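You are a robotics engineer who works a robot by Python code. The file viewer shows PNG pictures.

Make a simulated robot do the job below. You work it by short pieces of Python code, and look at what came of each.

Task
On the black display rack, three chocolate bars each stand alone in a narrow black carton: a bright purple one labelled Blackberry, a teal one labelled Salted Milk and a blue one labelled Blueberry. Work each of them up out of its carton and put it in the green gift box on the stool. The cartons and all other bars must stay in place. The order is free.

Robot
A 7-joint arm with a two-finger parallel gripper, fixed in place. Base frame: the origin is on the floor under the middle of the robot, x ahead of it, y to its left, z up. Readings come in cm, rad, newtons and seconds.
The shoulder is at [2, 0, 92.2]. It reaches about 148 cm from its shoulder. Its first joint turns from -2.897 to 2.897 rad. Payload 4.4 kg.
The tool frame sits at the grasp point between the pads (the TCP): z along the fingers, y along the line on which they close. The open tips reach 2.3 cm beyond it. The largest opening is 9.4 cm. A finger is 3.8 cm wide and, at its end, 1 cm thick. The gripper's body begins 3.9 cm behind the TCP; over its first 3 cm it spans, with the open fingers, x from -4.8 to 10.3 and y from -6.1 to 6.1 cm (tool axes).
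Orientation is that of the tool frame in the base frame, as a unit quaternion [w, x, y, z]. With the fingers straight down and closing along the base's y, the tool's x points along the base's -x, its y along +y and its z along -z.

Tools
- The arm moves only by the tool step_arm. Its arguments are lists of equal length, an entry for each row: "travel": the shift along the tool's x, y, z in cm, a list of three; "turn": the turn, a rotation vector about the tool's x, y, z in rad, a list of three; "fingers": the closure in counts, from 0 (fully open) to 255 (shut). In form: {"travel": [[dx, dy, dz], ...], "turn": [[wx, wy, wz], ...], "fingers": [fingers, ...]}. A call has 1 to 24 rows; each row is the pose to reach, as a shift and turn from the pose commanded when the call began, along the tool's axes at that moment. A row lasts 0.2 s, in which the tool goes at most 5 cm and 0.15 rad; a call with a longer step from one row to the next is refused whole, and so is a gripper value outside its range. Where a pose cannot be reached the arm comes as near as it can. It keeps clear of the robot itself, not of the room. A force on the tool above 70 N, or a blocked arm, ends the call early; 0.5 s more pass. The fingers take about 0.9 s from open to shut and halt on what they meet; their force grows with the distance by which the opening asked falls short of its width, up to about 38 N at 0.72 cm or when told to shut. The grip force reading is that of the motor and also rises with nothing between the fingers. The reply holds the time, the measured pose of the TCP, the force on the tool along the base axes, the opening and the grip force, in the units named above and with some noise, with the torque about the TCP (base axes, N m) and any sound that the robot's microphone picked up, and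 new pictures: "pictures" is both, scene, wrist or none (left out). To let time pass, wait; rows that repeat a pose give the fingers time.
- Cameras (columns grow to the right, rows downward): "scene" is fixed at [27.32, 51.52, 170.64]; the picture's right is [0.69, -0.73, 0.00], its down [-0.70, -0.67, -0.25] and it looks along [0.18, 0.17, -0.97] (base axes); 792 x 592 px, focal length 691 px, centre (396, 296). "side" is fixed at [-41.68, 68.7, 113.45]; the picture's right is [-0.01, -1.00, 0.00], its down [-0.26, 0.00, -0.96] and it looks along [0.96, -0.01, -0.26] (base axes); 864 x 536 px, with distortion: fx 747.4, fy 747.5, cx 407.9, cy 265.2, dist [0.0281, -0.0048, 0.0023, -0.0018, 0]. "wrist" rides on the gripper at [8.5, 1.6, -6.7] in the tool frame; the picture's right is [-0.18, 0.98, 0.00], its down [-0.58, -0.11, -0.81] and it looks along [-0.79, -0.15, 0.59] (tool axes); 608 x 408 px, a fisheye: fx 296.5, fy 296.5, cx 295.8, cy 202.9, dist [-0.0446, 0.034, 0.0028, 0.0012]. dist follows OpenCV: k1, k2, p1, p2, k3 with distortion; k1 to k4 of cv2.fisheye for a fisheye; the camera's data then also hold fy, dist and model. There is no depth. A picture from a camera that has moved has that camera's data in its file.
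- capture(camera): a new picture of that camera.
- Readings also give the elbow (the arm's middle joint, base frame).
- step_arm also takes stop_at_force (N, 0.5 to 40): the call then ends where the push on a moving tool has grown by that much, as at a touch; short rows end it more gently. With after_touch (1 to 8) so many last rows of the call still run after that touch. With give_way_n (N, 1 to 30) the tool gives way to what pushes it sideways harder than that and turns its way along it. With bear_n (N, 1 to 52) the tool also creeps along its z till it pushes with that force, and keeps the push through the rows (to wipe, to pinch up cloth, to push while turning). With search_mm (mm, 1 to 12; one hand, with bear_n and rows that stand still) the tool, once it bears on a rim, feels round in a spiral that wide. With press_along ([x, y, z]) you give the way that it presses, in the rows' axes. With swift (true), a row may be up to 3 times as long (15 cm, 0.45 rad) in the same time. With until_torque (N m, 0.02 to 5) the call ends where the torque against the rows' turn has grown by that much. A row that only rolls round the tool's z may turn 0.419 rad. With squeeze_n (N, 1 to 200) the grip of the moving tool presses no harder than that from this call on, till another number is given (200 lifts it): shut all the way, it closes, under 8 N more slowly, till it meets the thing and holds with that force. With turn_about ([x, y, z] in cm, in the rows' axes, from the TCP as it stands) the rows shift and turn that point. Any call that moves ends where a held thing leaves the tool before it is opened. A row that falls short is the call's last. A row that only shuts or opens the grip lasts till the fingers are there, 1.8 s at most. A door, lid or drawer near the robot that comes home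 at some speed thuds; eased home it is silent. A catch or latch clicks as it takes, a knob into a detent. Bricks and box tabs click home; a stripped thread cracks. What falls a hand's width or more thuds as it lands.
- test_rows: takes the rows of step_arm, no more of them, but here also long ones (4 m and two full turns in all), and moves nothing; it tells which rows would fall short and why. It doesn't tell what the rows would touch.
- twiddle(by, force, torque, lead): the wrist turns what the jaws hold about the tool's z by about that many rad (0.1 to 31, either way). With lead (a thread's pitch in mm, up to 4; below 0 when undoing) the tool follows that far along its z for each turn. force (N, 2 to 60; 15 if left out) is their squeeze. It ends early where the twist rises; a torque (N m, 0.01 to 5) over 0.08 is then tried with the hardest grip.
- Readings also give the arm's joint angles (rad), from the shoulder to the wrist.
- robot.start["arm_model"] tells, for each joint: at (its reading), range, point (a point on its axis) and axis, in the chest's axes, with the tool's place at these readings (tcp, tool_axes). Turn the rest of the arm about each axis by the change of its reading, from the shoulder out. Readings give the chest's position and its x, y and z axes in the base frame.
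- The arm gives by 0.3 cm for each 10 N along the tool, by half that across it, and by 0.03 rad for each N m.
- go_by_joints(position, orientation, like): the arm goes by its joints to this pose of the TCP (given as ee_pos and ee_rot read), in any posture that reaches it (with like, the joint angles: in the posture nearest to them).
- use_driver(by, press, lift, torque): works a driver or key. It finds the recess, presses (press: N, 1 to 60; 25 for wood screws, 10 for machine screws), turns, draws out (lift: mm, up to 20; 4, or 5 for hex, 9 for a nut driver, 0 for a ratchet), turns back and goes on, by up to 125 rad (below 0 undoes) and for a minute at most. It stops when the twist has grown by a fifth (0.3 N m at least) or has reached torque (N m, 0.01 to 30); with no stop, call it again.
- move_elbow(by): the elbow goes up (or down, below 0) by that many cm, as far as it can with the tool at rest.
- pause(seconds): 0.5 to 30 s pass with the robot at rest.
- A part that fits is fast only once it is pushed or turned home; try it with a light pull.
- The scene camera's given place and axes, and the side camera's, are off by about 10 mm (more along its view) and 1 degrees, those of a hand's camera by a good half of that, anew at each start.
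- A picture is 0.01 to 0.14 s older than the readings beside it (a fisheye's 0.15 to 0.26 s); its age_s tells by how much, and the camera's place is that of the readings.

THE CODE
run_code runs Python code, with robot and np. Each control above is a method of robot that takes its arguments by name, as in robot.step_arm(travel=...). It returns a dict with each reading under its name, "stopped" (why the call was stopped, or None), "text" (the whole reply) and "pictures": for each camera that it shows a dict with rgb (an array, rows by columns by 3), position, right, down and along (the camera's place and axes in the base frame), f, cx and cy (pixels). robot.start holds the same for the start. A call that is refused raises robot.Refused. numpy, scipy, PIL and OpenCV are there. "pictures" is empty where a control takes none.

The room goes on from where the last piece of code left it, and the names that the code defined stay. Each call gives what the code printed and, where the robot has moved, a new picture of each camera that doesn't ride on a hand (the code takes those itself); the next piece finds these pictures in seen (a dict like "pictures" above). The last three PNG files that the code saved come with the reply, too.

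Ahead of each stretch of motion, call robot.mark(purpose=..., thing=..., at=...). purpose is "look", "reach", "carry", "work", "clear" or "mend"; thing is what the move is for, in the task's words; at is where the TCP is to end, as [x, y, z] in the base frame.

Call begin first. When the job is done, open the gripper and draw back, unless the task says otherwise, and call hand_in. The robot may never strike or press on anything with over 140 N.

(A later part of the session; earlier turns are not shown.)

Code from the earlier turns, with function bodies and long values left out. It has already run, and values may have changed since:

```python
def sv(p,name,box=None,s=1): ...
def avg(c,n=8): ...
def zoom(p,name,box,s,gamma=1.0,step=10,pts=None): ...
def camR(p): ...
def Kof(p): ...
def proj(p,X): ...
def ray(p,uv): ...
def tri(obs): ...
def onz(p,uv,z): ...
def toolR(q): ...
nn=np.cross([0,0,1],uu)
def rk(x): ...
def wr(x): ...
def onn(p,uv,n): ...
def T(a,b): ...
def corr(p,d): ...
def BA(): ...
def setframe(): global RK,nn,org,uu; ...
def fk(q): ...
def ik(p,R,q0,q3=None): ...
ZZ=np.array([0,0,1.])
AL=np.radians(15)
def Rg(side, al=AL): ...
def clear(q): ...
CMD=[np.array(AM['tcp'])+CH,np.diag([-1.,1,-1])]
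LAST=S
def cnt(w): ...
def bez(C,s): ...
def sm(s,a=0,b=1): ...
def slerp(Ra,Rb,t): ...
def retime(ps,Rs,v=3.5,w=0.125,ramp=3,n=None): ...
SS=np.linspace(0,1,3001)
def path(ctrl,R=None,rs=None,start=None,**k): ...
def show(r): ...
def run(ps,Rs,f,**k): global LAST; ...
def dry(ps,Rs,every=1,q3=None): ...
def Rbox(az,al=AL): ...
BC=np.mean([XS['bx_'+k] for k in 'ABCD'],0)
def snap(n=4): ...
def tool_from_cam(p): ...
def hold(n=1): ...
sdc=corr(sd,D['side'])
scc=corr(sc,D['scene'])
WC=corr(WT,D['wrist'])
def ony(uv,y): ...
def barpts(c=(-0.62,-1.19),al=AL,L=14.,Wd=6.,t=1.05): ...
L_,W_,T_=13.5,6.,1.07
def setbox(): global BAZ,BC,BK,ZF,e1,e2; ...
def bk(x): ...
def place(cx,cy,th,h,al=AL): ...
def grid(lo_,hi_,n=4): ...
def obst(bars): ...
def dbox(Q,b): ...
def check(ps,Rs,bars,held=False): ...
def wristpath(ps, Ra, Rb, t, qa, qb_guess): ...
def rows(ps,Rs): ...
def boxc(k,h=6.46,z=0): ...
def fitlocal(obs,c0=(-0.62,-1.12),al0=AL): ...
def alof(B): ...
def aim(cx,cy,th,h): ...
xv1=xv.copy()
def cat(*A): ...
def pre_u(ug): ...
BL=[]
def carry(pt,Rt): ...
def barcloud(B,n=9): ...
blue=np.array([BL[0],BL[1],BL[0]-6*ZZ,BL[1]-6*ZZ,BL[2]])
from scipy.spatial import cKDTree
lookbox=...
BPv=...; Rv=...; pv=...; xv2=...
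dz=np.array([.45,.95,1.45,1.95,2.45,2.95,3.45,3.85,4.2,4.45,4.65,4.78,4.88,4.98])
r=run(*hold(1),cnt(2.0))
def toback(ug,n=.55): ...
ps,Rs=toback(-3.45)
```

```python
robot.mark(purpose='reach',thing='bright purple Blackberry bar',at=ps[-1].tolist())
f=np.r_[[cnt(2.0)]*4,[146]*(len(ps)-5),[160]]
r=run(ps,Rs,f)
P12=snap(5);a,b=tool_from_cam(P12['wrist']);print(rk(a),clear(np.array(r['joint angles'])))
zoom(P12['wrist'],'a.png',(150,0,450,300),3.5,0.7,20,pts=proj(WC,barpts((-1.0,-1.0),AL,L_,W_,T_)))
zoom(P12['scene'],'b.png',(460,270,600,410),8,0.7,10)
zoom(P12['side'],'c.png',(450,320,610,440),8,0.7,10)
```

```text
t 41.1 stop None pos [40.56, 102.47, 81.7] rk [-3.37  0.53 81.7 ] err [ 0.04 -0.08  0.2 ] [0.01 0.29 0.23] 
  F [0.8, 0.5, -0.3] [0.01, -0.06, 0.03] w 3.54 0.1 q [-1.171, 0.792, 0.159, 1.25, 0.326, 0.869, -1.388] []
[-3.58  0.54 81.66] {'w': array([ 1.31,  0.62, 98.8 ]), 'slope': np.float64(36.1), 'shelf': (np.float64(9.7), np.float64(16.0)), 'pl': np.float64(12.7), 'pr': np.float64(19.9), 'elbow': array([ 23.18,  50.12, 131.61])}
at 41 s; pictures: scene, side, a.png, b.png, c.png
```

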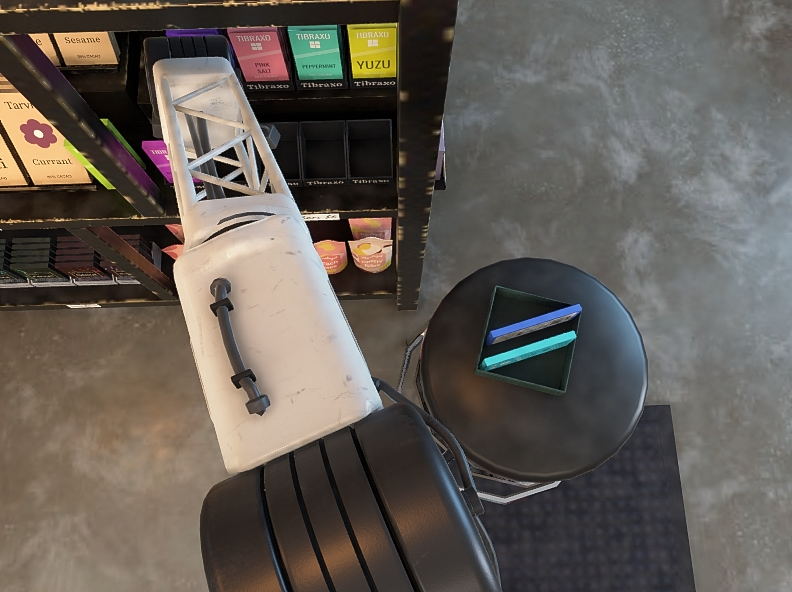

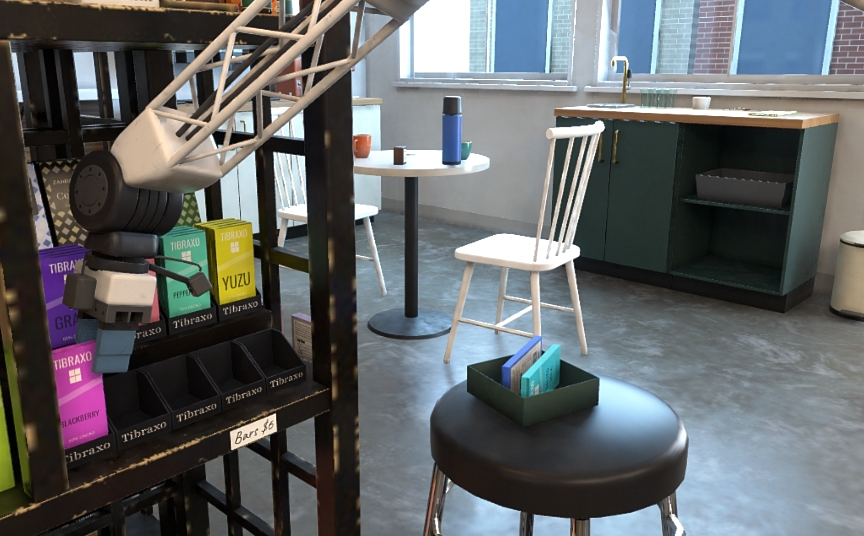

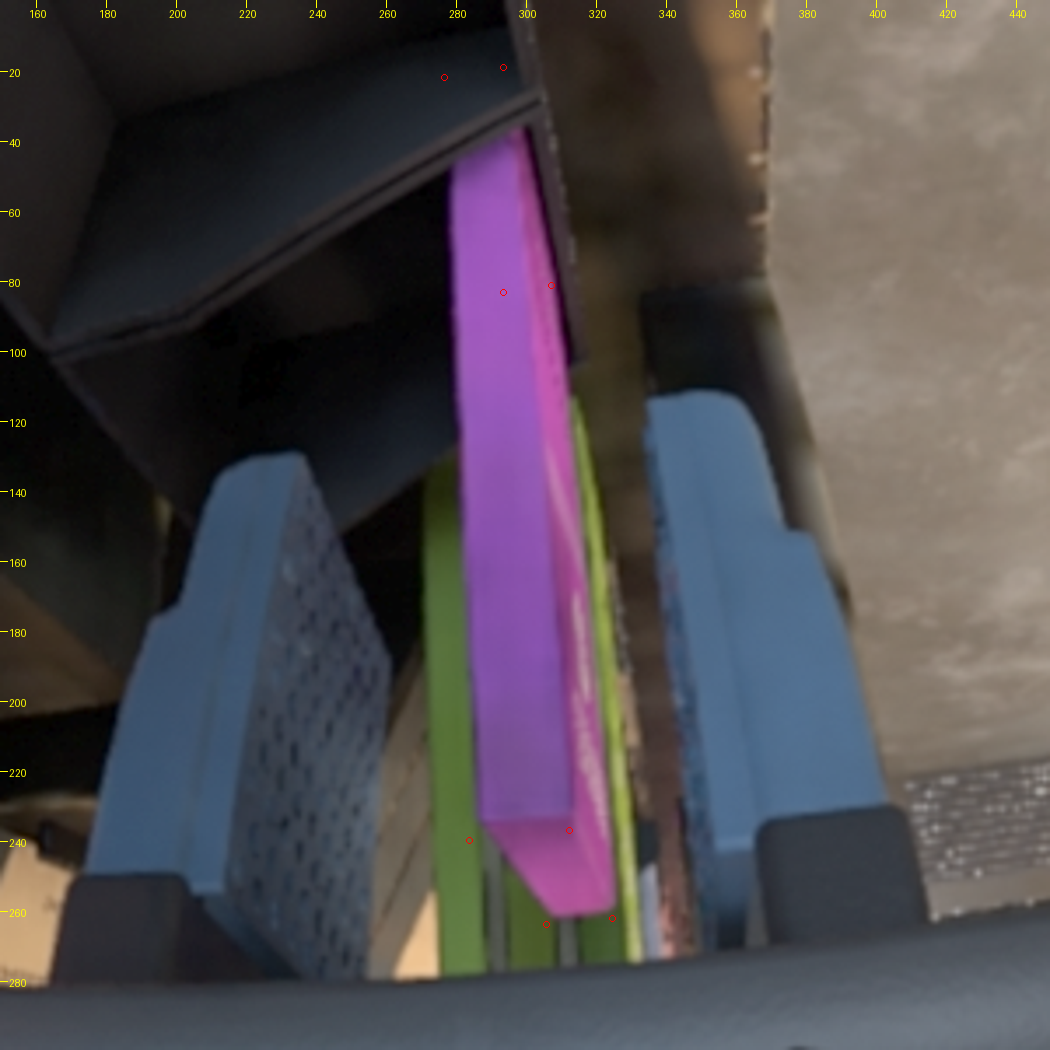

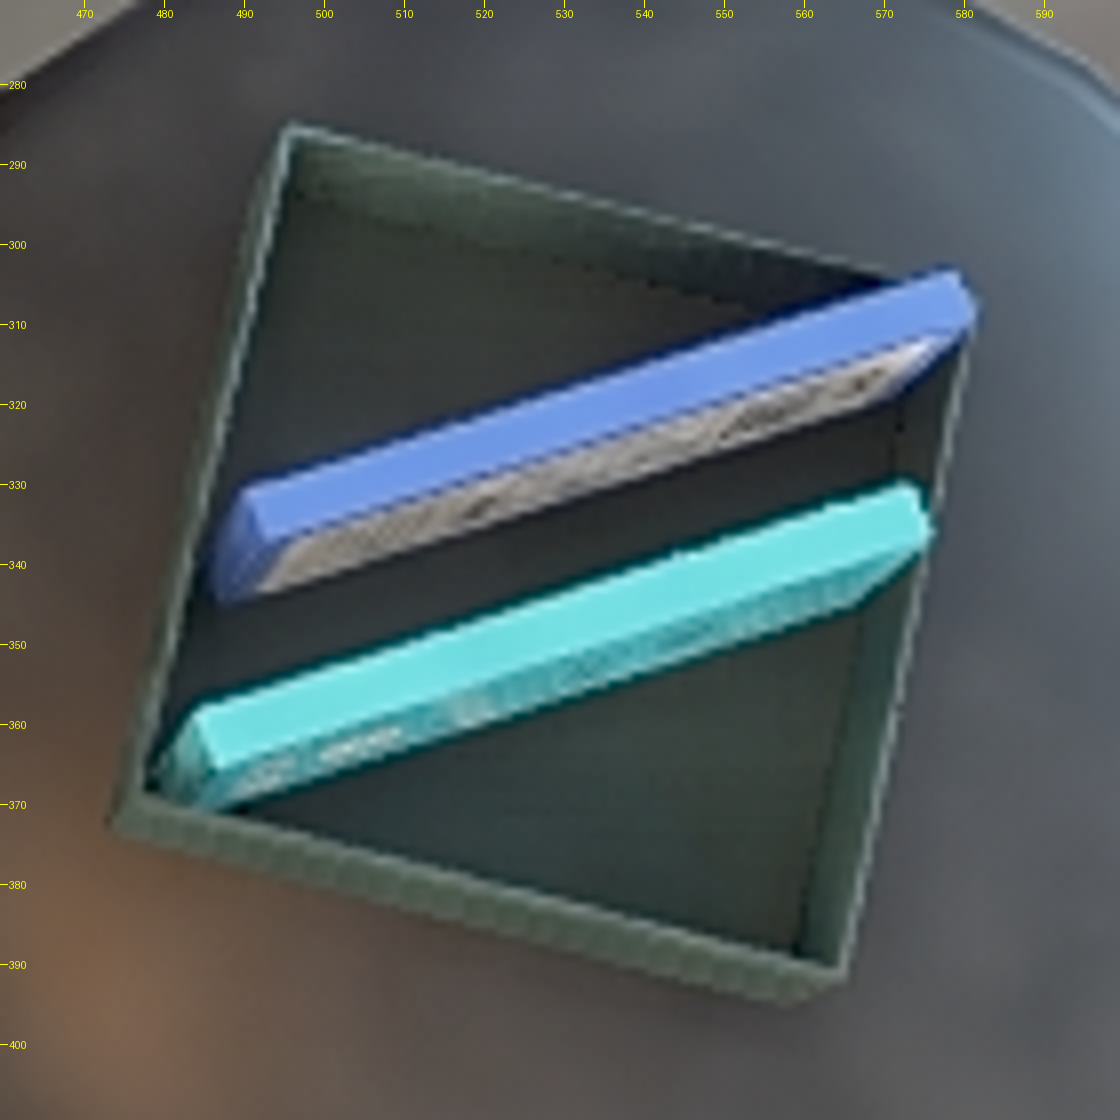

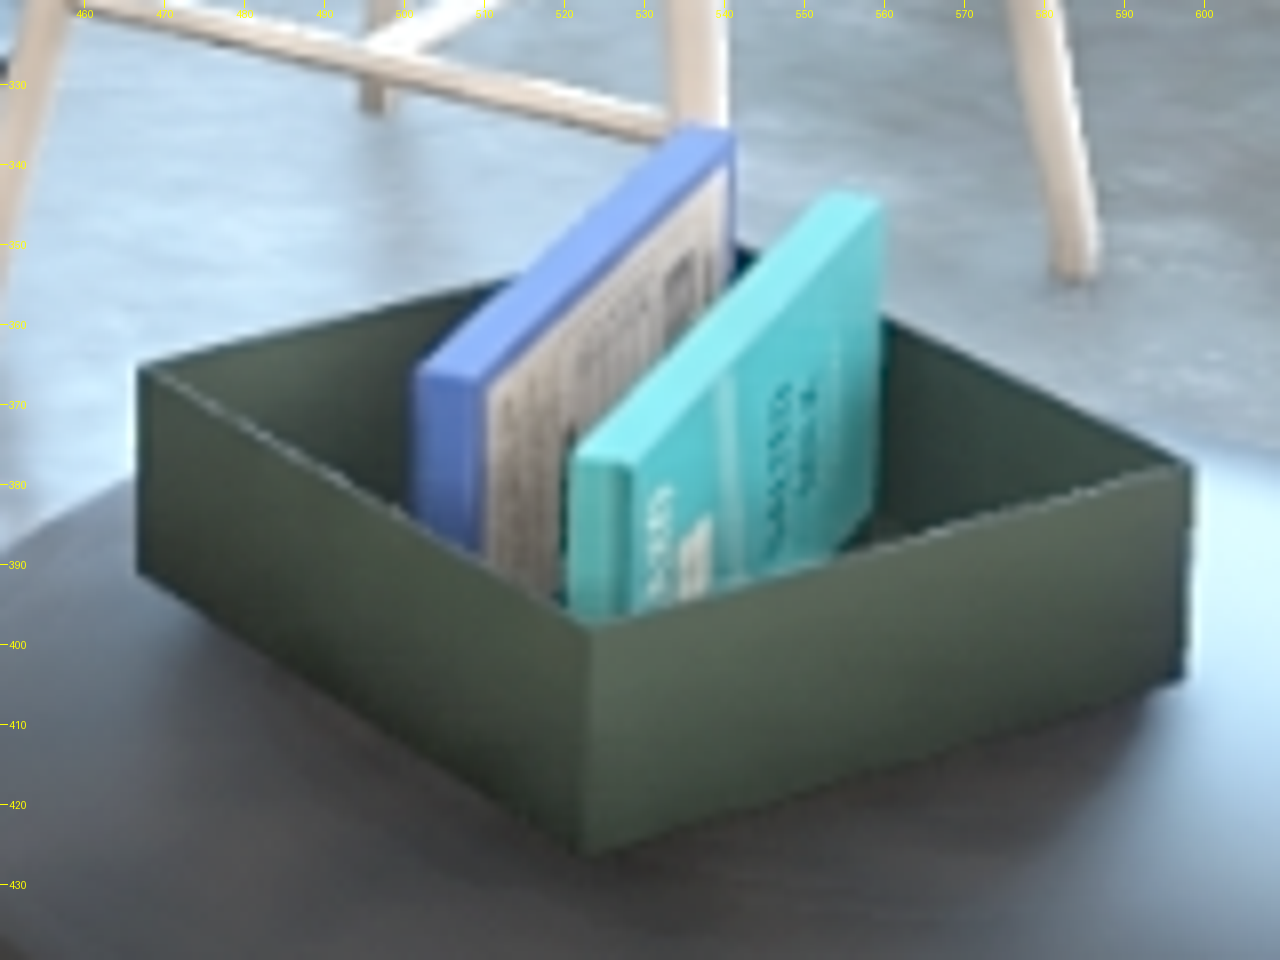

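```python
CMD[0][2]+=.13
r=run(*hold(1),255,squeeze_n=28)
if .9<r['grip_width']<1.25:
    robot.mark(purpose='work',thing='bright purple Blackberry bar, up out of its carton',at=(CMD[0]+[0,0,3.3]).tolist())
    r=run(*path([CMD[0]+[0,0,3.3]+nn*.05],v=1.0,ramp=2),255);print(clear(np.array(r['joint angles'])))
P13=snap(3)
BP=barpts((-1.0,-.85),np.radians(14.7),L_,W_,T_)
zoom(P13['wrist'],'a.png',(150,0,450,300),3.5,0.7,20,pts=proj(WC,BP))
zoom(P13['side'],'c.png',(20,260,220,480),5,0.7,10)
TL=[]
for s_,d_ in[((483.3,358.3),(521,376)),((486.3,365.7),(528.8,377.5)),((573.5,329.5),(552.7,342.8)),((576.3,336.7),(560,344.2))]:
    x,e=tri([(scc,s_),(sdc,d_)]);TL.append(x);print(bk(x),e)
print('mid',bk(np.mean(BL+TL,0)))
teal=np.array([TL[0],TL[1],TL[0]-6*ZZ,TL[1]-6*ZZ,TL[2]])
xv=(xv1+2*xv2)/3;ZF=BC[2]-3.58
ps,Rs=carry(*aim(0,bk(np.mean(BL+TL,0))[1],33.8,7.3));print(len(ps));check(ps,Rs,'',True)
tr=cKDTree(np.r_[barcloud(blue,20),barcloud(teal,20)]);print(np.array([tr.query(p+barcloud(BP)@R.T)[0].min() for p,R in zip(ps,Rs)]))
```

```text
t 43.0 stop None pos [40.56, 102.47, 81.69] rk [-3.37  0.53 81.69] err [ 0.04 -0.08  0.06] [0.01 0.29 0.23] 
  F [0.0, 0.3, 0.0] [0.03, 0.05, -0.01] w 1.05 22.3 q [-1.171, 0.792, 0.159, 1.25, 0.326, 0.867, -1.388] []
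t 44.4 stop None pos [40.67, 102.62, 84.97] rk [-3.39  0.71 84.97] err [0.12 0.04 0.04] [0.01 0.29 0.23] 
  F [-0.6, -0.7, -0.4] [-0.03, -0.02, 0.0] w 1.05 23.1 q [-1.171, 0.771, 0.148, 1.248, 0.316, 0.901, -1.374] []
{'w': array([  1.29,   0.68, 102.1 ]), 'slope': np.float64(34.2), 'shelf': (np.float64(7.5), np.float64(13.5)), 'pl': np.float64(12.6), 'pr': np.float64(19.9), 'elbow': array([ 22.78,  49.18, 133.07])}
[-6.   -5.15  2.48] [0.03 0.03]
[-5.39 -6.04  2.47] [0.01 0.01]
[5.44 2.07 2.46] [0. 0.]
[6.02 1.16 2.44] [0.01 0.01]
mid [0.01 0.06 2.44]
22
0 [-3.4 -0.8 85.1] [ 0.32  0.88 -1.37]  [(0.8, 'bar', 'postL'), (1.2, 'bar', 'lips'), (1.7, 'bar', 'cart')]
1 [-3.1 -3.6 85.4] [ 0.32  0.85 -1.37]  [(1.1, 'bar', 'postL'), (2.9, 'bar', 'lips'), (3.8, 'fore', 'upper')]
2 [-2.4 -6.9 86. ] [ 0.33  0.81 -1.38]  [(2.1, 'bar', 'postL'), (4.8, 'bar', 'shelf'), (5.2, 'fore', 'upper')]
3 [ -1.3 -10.2  86.5] [ 0.3   0.8  -1.36]  [(5.3, 'bar', 'postL'), (6.5, 'motor', 'postL'), (6.6, 'fore', 'upper')]
4 [  0.3 -13.1  87.1] [ 0.23  0.83 -1.3 ]  [(8.0, 'fore', 'upper'), (8.3, 'wrist', 'upper'), (8.6, 'bar', 'postL')]
5 [  2.2 -15.6  87.6] [ 0.12  0.87 -1.22]  [(8.3, 'wrist', 'upper'), (9.3, 'fore', 'upper'), (10.4, 'wrist', 'postL')]
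6 [  4.2 -17.6  88.1] [ 0.02  0.93 -1.15]  [(8.4, 'wrist', 'upper'), (10.4, 'fore', 'upper'), (11.7, 'wrist', 'postL')]
7 [  6.3 -19.3  88.4] [-0.09  0.99 -1.08]  [(8.9, 'wrist', 'upper'), (11.5, 'fore', 'upper'), (13.0, 'wrist', 'postL')]
8 [  8.4 -20.7  88.8] [-0.19  1.05 -1.01]  [(9.7, 'wrist', 'upper'), (12.5, 'fore', 'upper'), (14.4, 'wrist', 'postL')]
9 [ 10.6 -22.   89. ] [-0.3   1.11 -0.96]  [(10.6, 'wrist', 'upper'), (13.6, 'fore', 'upper'), (15.1, 'bar', 'stool')]
10 [ 12.9 -23.1  89.2] [-0.4   1.16 -0.9 ]  [(11.8, 'wrist', 'upper'), (13.4, 'bar', 'stool'), (14.8, 'fore', 'upper')]
11 [ 15.2 -24.   89.4] [-0.51  1.21 -0.86]  [(11.1, 'bar', 'stool'), (13.3, 'wrist', 'upper'), (15.4, 'bar', 'box')]
12 [ 17.6 -24.9  89.5] [-0.61  1.25 -0.81]  [(9.5, 'bar', 'stool'), (13.1, 'bar', 'box'), (15.1, 'wrist', 'upper')]
13 [ 20.  -25.6  89.5] [-0.73  1.28 -0.77]  [(9.5, 'bar', 'stool'), (10.3, 'bar', 'box'), (15.6, 'body', 'postR')]
14 [ 22.5 -26.3  89.4] [-0.84  1.31 -0.72]  [(8.2, 'bar', 'box'), (10.3, 'bar', 'stool'), (15.7, 'body', 'postR')]
15 [ 25.1 -26.9  89.3] [-0.96  1.33 -0.67]  [(7.4, 'bar', 'box'), (11.1, 'bar', 'stool'), (16.1, 'body', 'postR')]
16 [ 27.8 -27.3  89. ] [-1.09  1.34 -0.61]  [(7.9, 'bar', 'box'), (11.8, 'bar', 'stool'), (15.7, 'fing', 'box')]
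17 [ 30.6 -27.7  88.5] [-1.22  1.35 -0.55]  [(8.3, 'bar', 'box'), (12.2, 'bar', 'stool'), (14.2, 'fing', 'box')]
18 [ 33.5 -28.   87.7] [-1.35  1.35 -0.48]  [(8.3, 'bar', 'box'), (12.2, 'bar', 'stool'), (13.1, 'fing', 'box')]
19 [ 36.5 -28.1  86. ] [-1.45  1.34 -0.42]  [(7.1, 'bar', 'box'), (11.0, 'bar', 'stool'), (11.5, 'fing', 'box')]
20 [ 38.1 -28.1  83.8] [-1.48  1.33 -0.39]  [(4.9, 'bar', 'box'), (8.8, 'bar', 'stool'), (9.2, 'fing', 'box')]
21 [ 38.3 -28.1  82.4] [-1.49  1.32 -0.37]  [(3.5, 'bar', 'box'), (7.4, 'bar', 'stool'), (7.8, 'fing', 'box')]
[48.64 47.06 44.97 42.27 38.9  35.24 31.55 27.76 24.11 20.61 17.4  14.58 12.25  9.64  6.88  5.46  5.44  5.89  5.89  4.7   2.47  1.13]
at 44 s; pictures: scene, side, a.png, c.png
```

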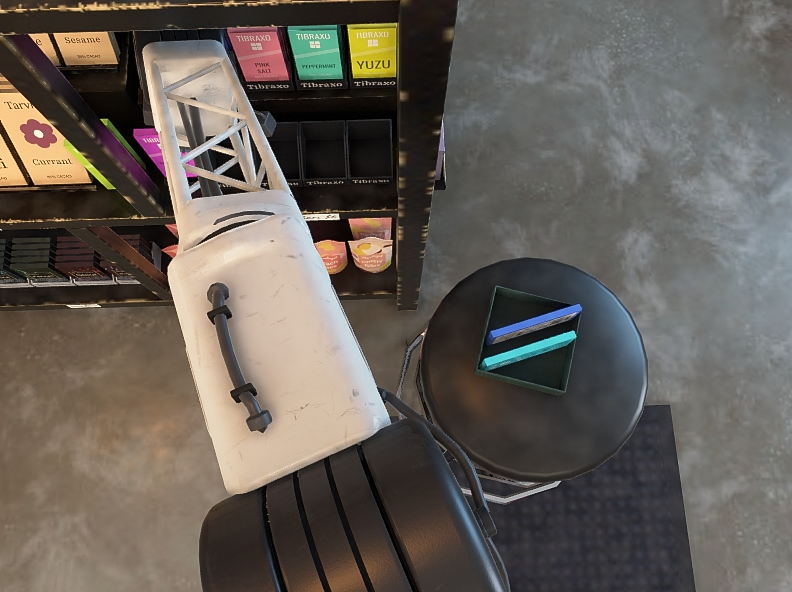

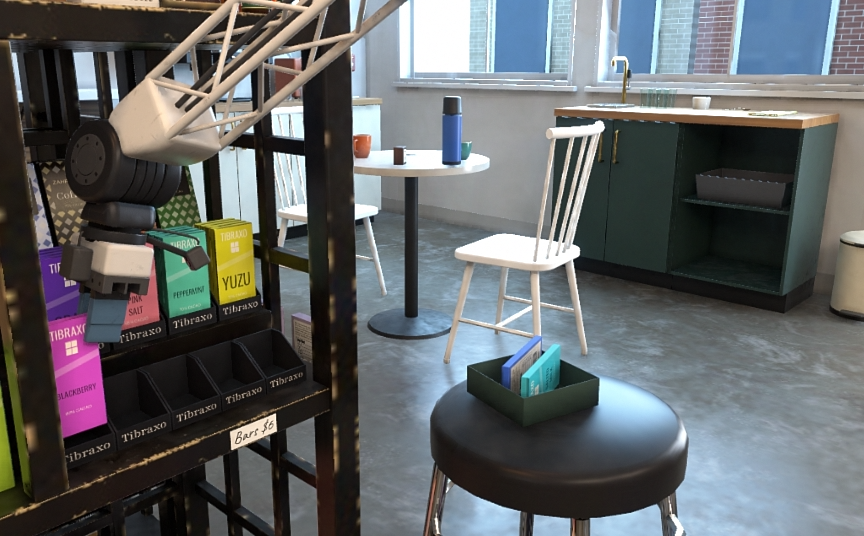

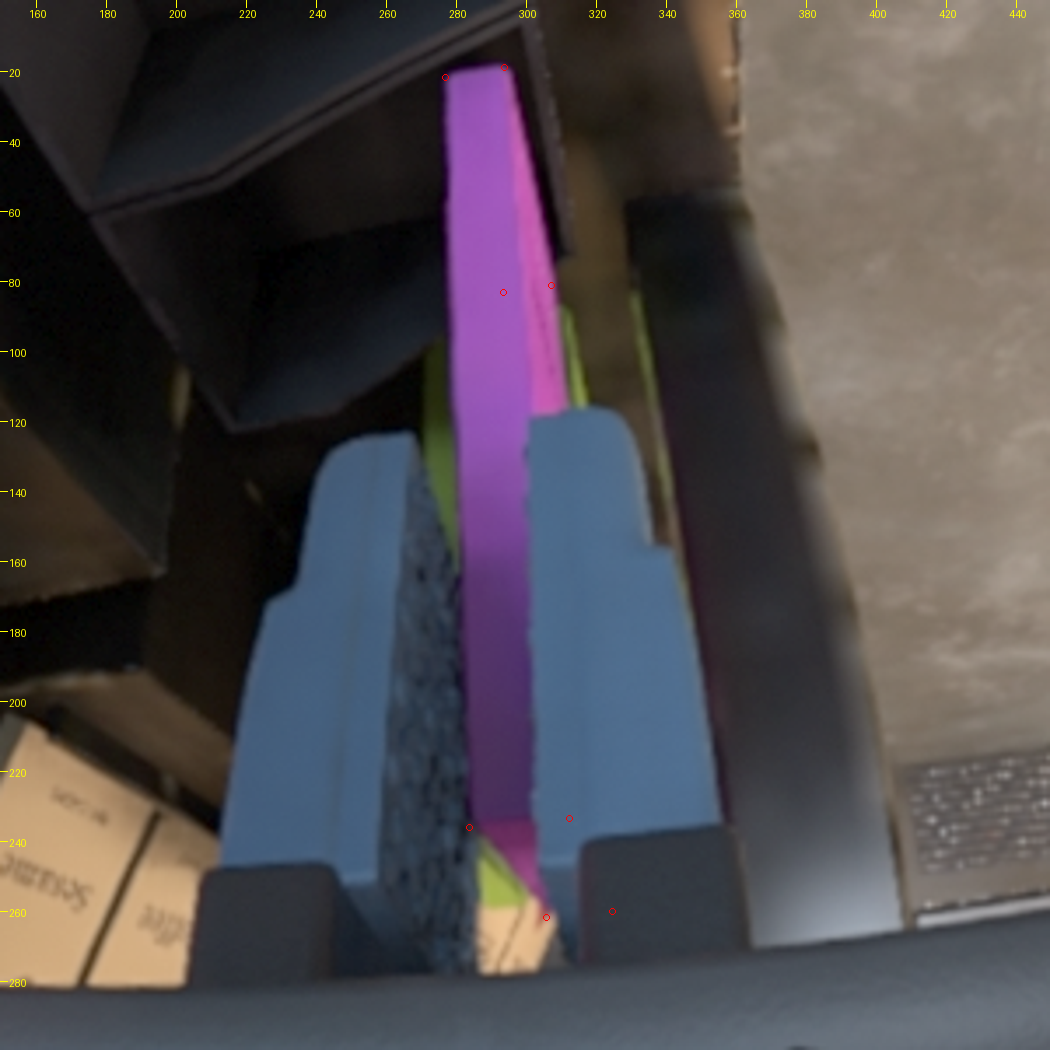

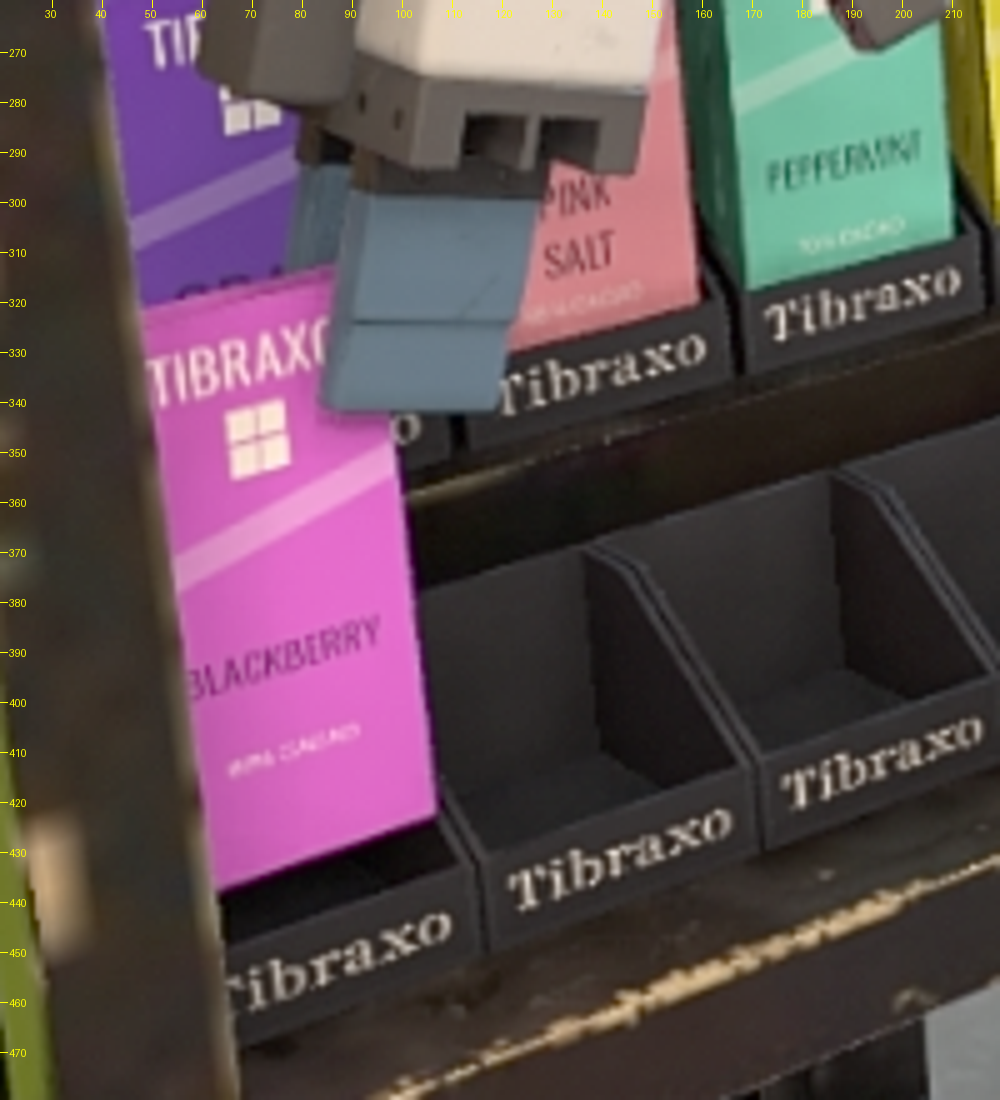

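```python
pt,Rt=aim(0,.06,33.8,7.2);u0=rk(CMD[0])[0]
pp=bez([CMD[0],wr([u0+3,-14,87]),wr([u0+8,-26,90]),wr([30,-29,92]),pt+[0,0,6],pt],SS)
RR=wristpath(pp,CMD[1],Rt,sm(SS,.1,.86),np.array(LAST['joint angles']),[-1.08,.6,.23,2,-1.5,1.3,-.27])
ps,Rs=retime(pp,RR,v=3.4,w=.125,ramp=2);print(len(ps));check(ps[:5],Rs[:5],'',True)
robot.mark(purpose='carry',thing='bright purple Blackberry bar, into the green gift box',at=aim(0,.06,33.8,1.8)[0].tolist())
r=run(ps,Rs,255)
BL0=list(BL);BL=BL0+TL
P14=lookbox()
```

```text
23
0 [-3.2 -0.7 85.1] [ 0.32  0.88 -1.37]  [(1.0, 'bar', 'postL'), (1.2, 'bar', 'lips'), (1.5, 'bar', 'cart')]
1 [-2.6 -3.2 85.5] [ 0.32  0.85 -1.38]  [(1.6, 'bar', 'postL'), (2.7, 'bar', 'lips'), (3.5, 'fore', 'upper')]
2 [-1.6 -6.3 86. ] [ 0.33  0.82 -1.39]  [(2.6, 'bar', 'postL'), (4.7, 'bar', 'shelf'), (4.8, 'fore', 'upper')]
3 [-0.4 -9.3 86.6] [ 0.32  0.8  -1.38]  [(5.2, 'bar', 'postL'), (6.1, 'fore', 'upper'), (6.3, 'bar', 'shelf')]
4 [  1.1 -12.1  87.1] [ 0.26  0.81 -1.34]  [(7.4, 'fore', 'upper'), (7.8, 'wrist', 'upper'), (8.3, 'bar', 'postL')]
t 49.5 stop None pos [49.84, 52.64, 82.53] rk [ 38.51 -28.03  82.53] err [ 0.16 -0.09  0.2 ] [0.23 0.17 0.04] 
  F [0.2, 0.6, -0.3] [0.07, 0.03, 0.01] w 1.05 22.8 q [-1.077, 0.433, 0.351, 1.984, -1.484, 1.319, -0.393] []
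at 49 s; pictures: scene, side, a.png, b.png, c.png
```

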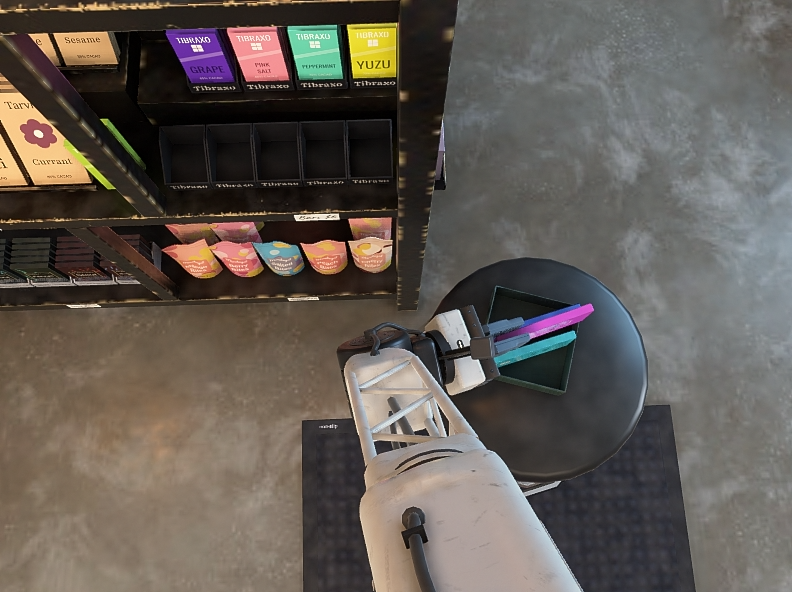

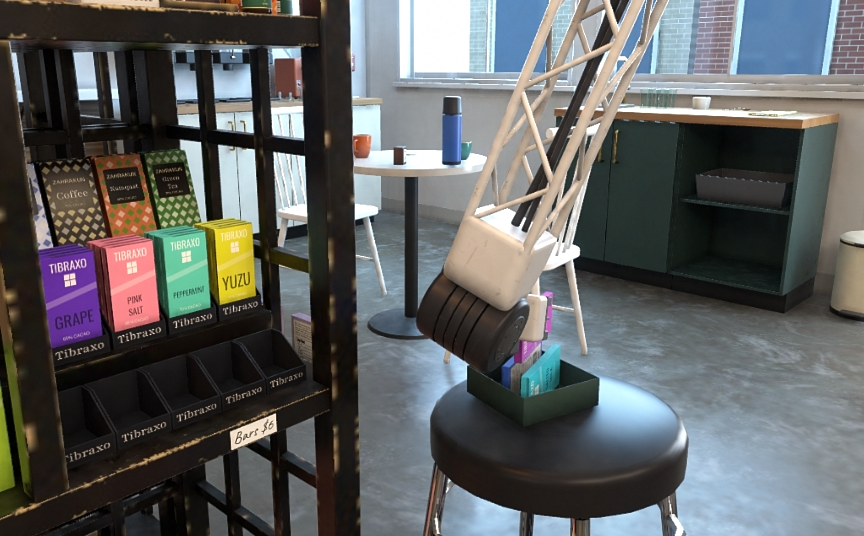

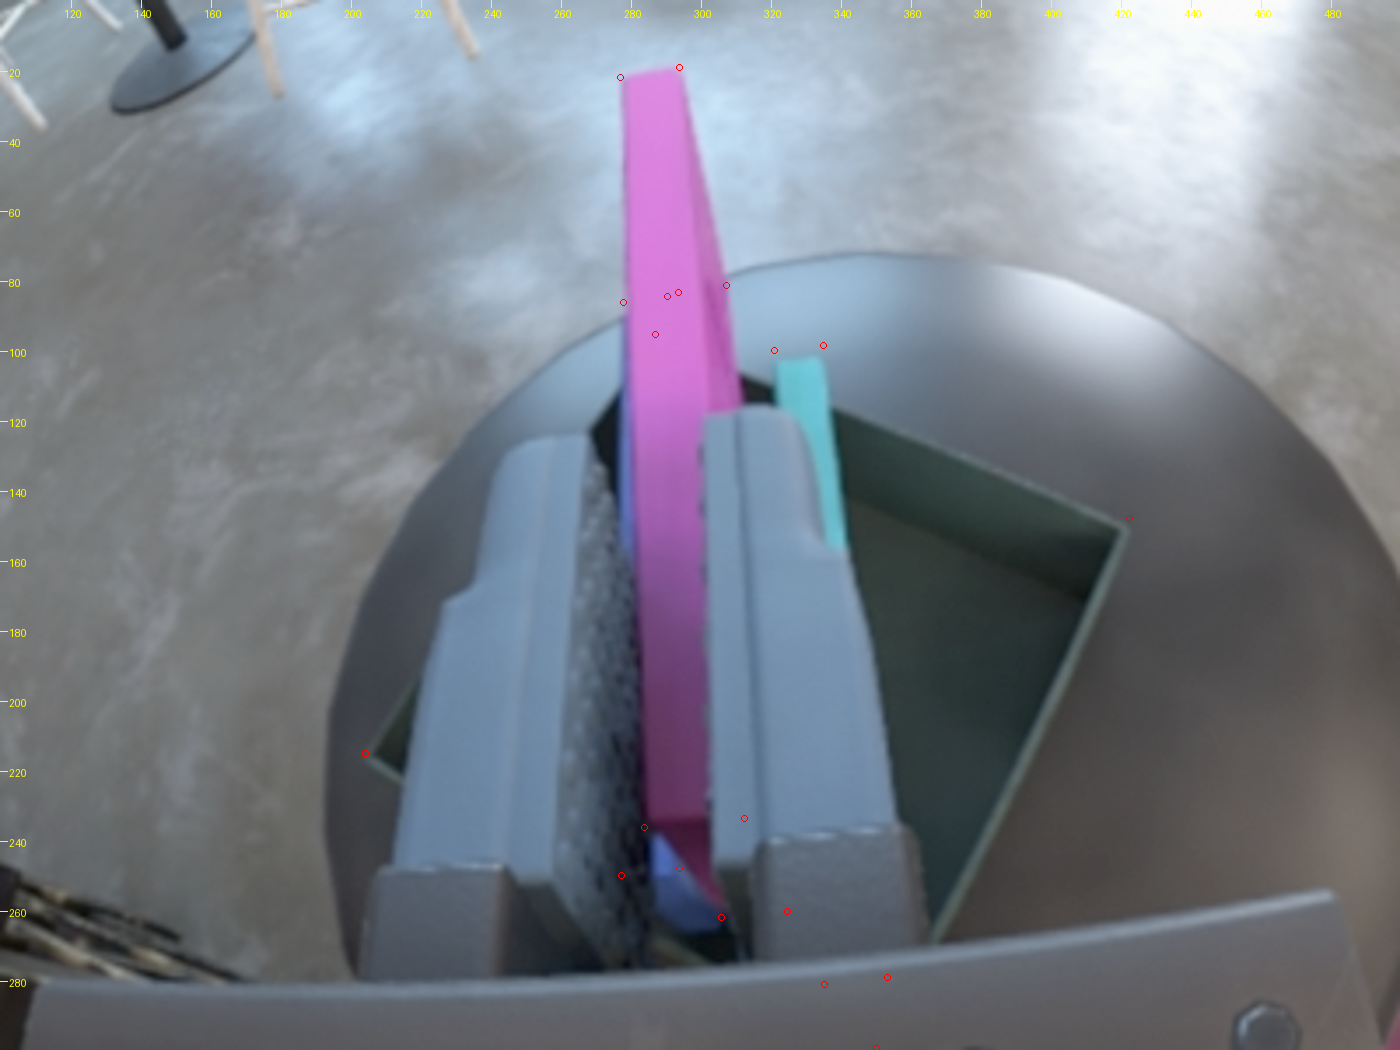

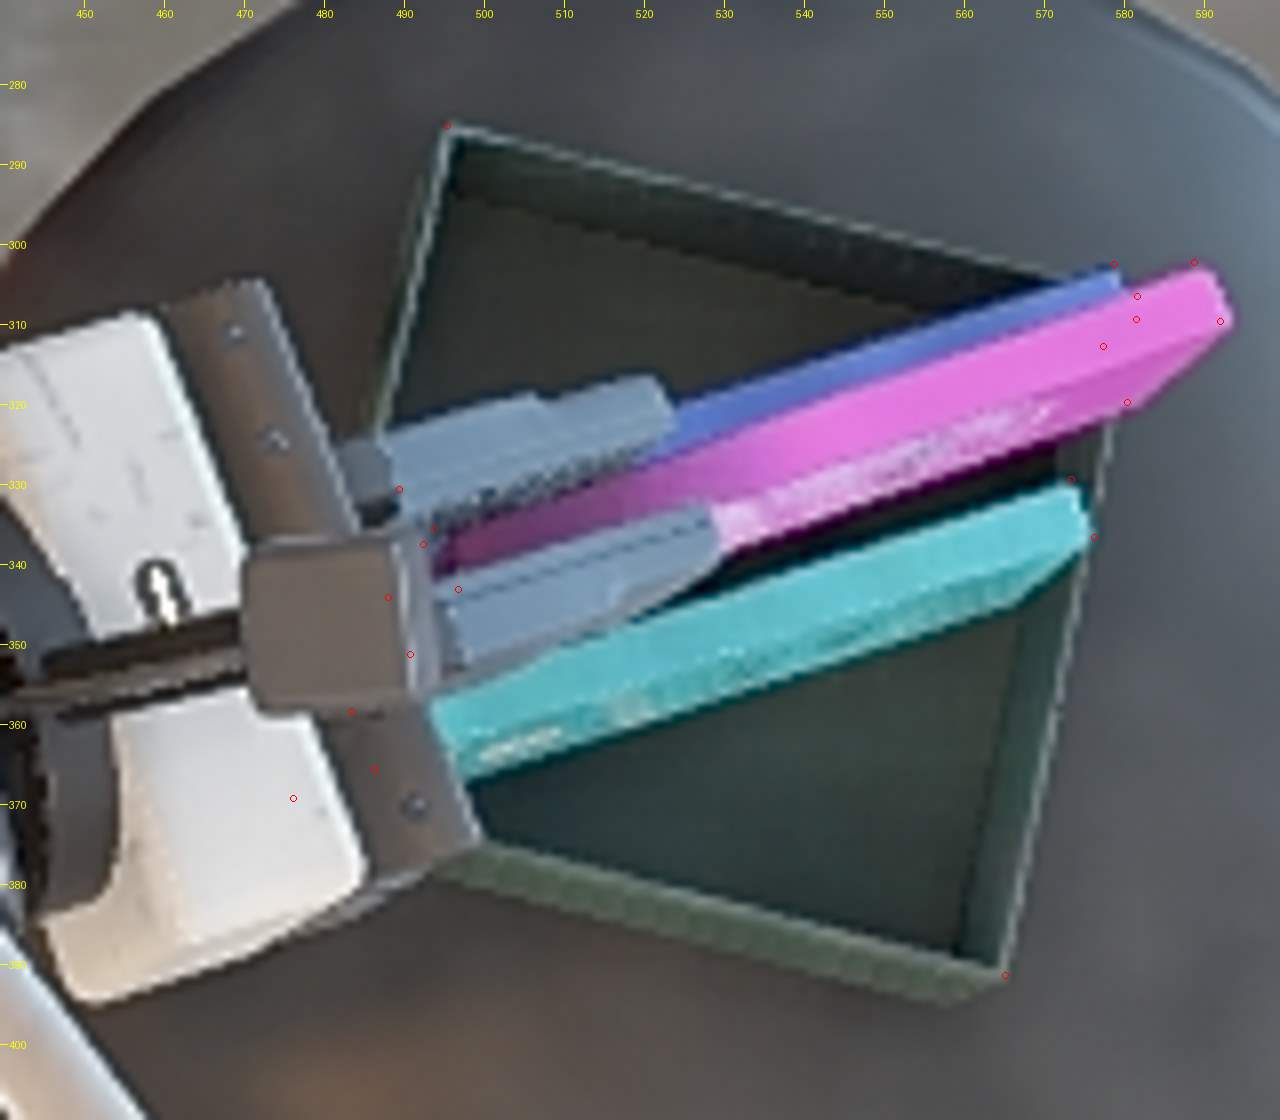

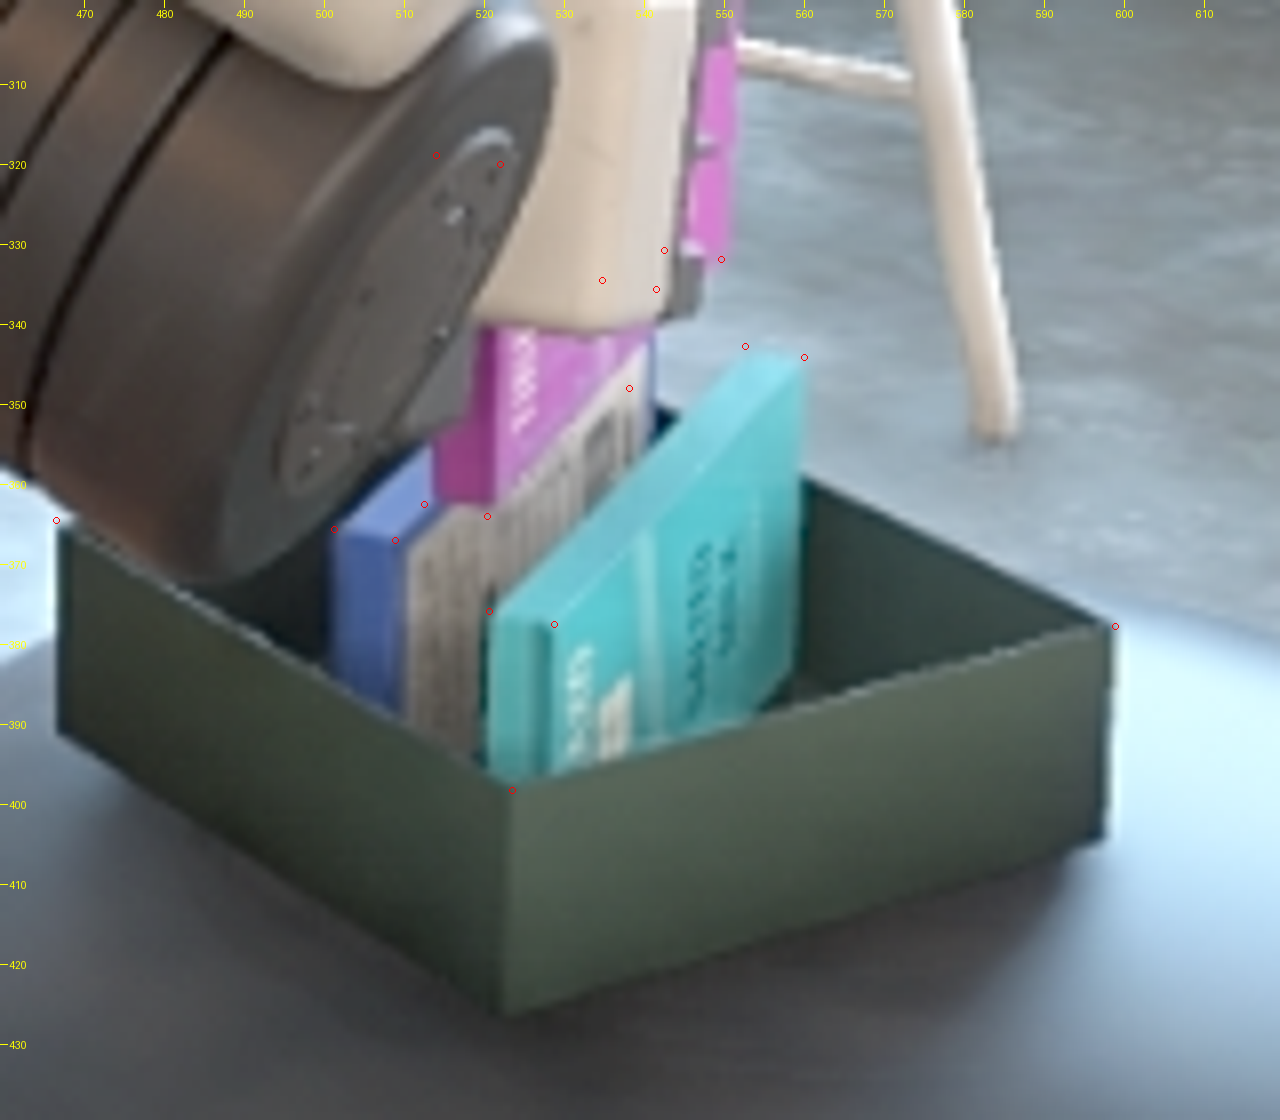

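```python
pv,Rv,BPv,xv3=fitlocal([('scene',('b2',-1),(469,311)),('scene',('b1',-1),(474,324.5)),('scene',('b2',1),(491.5,370)),
('scene',4,(590.7,302.5)),('scene',5,(593.8,309.8)),('scene',7,(581.7,319.8)),
('side',7,(550.5,331.2)),('side',2,(513.5,361.5)),('side',3,(521.3,362.8)),
('wrist','A',(202.7,216)),('wrist','C',(422.7,150.3)),('wrist',4,(276.8,21.7)),('wrist',5,(294.2,18.7)),('wrist',0,(284,235.3)),('wrist',TL[2],(321.2,103)),('wrist',TL[3],(335,101.5))],c0=(-1,-.85),al0=np.radians(14.7))
print(bk(pv+Rv@BPv.mean(0)))
dn=np.cross(ZZ,BL0[2]-BL0[0]);dn/=np.linalg.norm(dn)
print('blue face',[(x-BC)@dn for x in(BL0[1],BL0[3])],'teal face',[(x-BC)@dn for x in(TL[0],TL[2])],'bar',(pv+BPv@Rv.T-BC)@dn)
print('finger low corner',bk(pv+Rv@[-1.9,0,2.3]),'palm',bk(pv+Rv@[-2.9,0,-3.9]),'motor',bk(pv+Rv@[-4.8,0,-6]))
```

```text
scene ('b2', -1) [-0.4 -0.1]; scene ('b1', -1) [-0.3 -0.4]; scene ('b2', 1) [0.3 0.3]; scene 4 [-0.1 -0.3]; scene 5 [ 0.  -0.2]; scene 7 [ 0.2 -0.1]; side 7 [-0.1  0.1]; side 2 [ 0.2 -0.1]; side 3 [0.3 0. ]; wrist A [0.7 1. ]; wrist C [-0.1  0.3]; wrist 4 [-0.   0.2]; wrist 5 [-0.6  0.3]; wrist 0 [-0.5  0.3]; wrist [59.05 46.06 74.59] [-0.8 -1. ]; wrist [58.53 45.12 74.57] [-0.7 -0.8]; 
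fit [ 0.11 -0.4   0.25] [ 0.49 -0.37  0.05] [0.04 0.  ] -0.2056893177126142 -0.009418129367005371
[[-5.67 -3.22  9.73]
 [-5.07 -4.11  9.73]
 [-5.7  -3.22  3.73]
 [-5.11 -4.11  3.73]
 [ 5.52  4.31  9.67]
 [ 6.12  3.43  9.66]
 [ 5.49  4.31  3.67]
 [ 6.09  3.42  3.66]]
[0.21 0.1  6.7 ]
blue face [np.float64(1.252415069570017), np.float64(1.2538623112324603)] teal face [np.float64(-1.1880801033403168), np.float64(-1.1283677502363212)] bar [ 0.28 -0.79  0.29 -0.78  0.73 -0.34  0.74 -0.33]
finger low corner [-3.05 -2.09  8.02] palm [-8.23 -5.58  8.64] motor [-10.32  -6.98   7.34]
at 49 s; pictures: none, as the robot has not moved
```

```python
dz=np.array([.4,.9,1.4,1.9,2.4,2.9,3.4,3.9,4.35,4.75,5.05,5.25,5.35])
ps=CMD[0]-np.outer(dz,ZZ)-.2*e1-.04*e2;Rs=np.repeat(CMD[1][None],len(ps),0)
r=run(ps,Rs,255,stop_at_force=2.5)
if r['stopped']:CMD[0]=ps[-1].copy();CMD[0][2]=r['ee_pos'][2]-.1;CMD[1]=Rs[-1].copy()
xv=xv3.copy();BP=BPv
P15=lookbox()
```

```text
t 52.3 stop None pos [49.72, 52.8, 77.01] rk [ 38.31 -28.    77.01] err [ 0.17 -0.08  0.03] [-0.1  -0.08 -0.01] 
  F [0.6, 0.1, -1.2] [-0.01, 0.02, 0.01] w 1.05 23.2 q [-1.08, 0.497, 0.387, 1.95, -1.499, 1.323, -0.328] []
at 52 s; pictures: scene, side, a.png, b.png, c.png
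```

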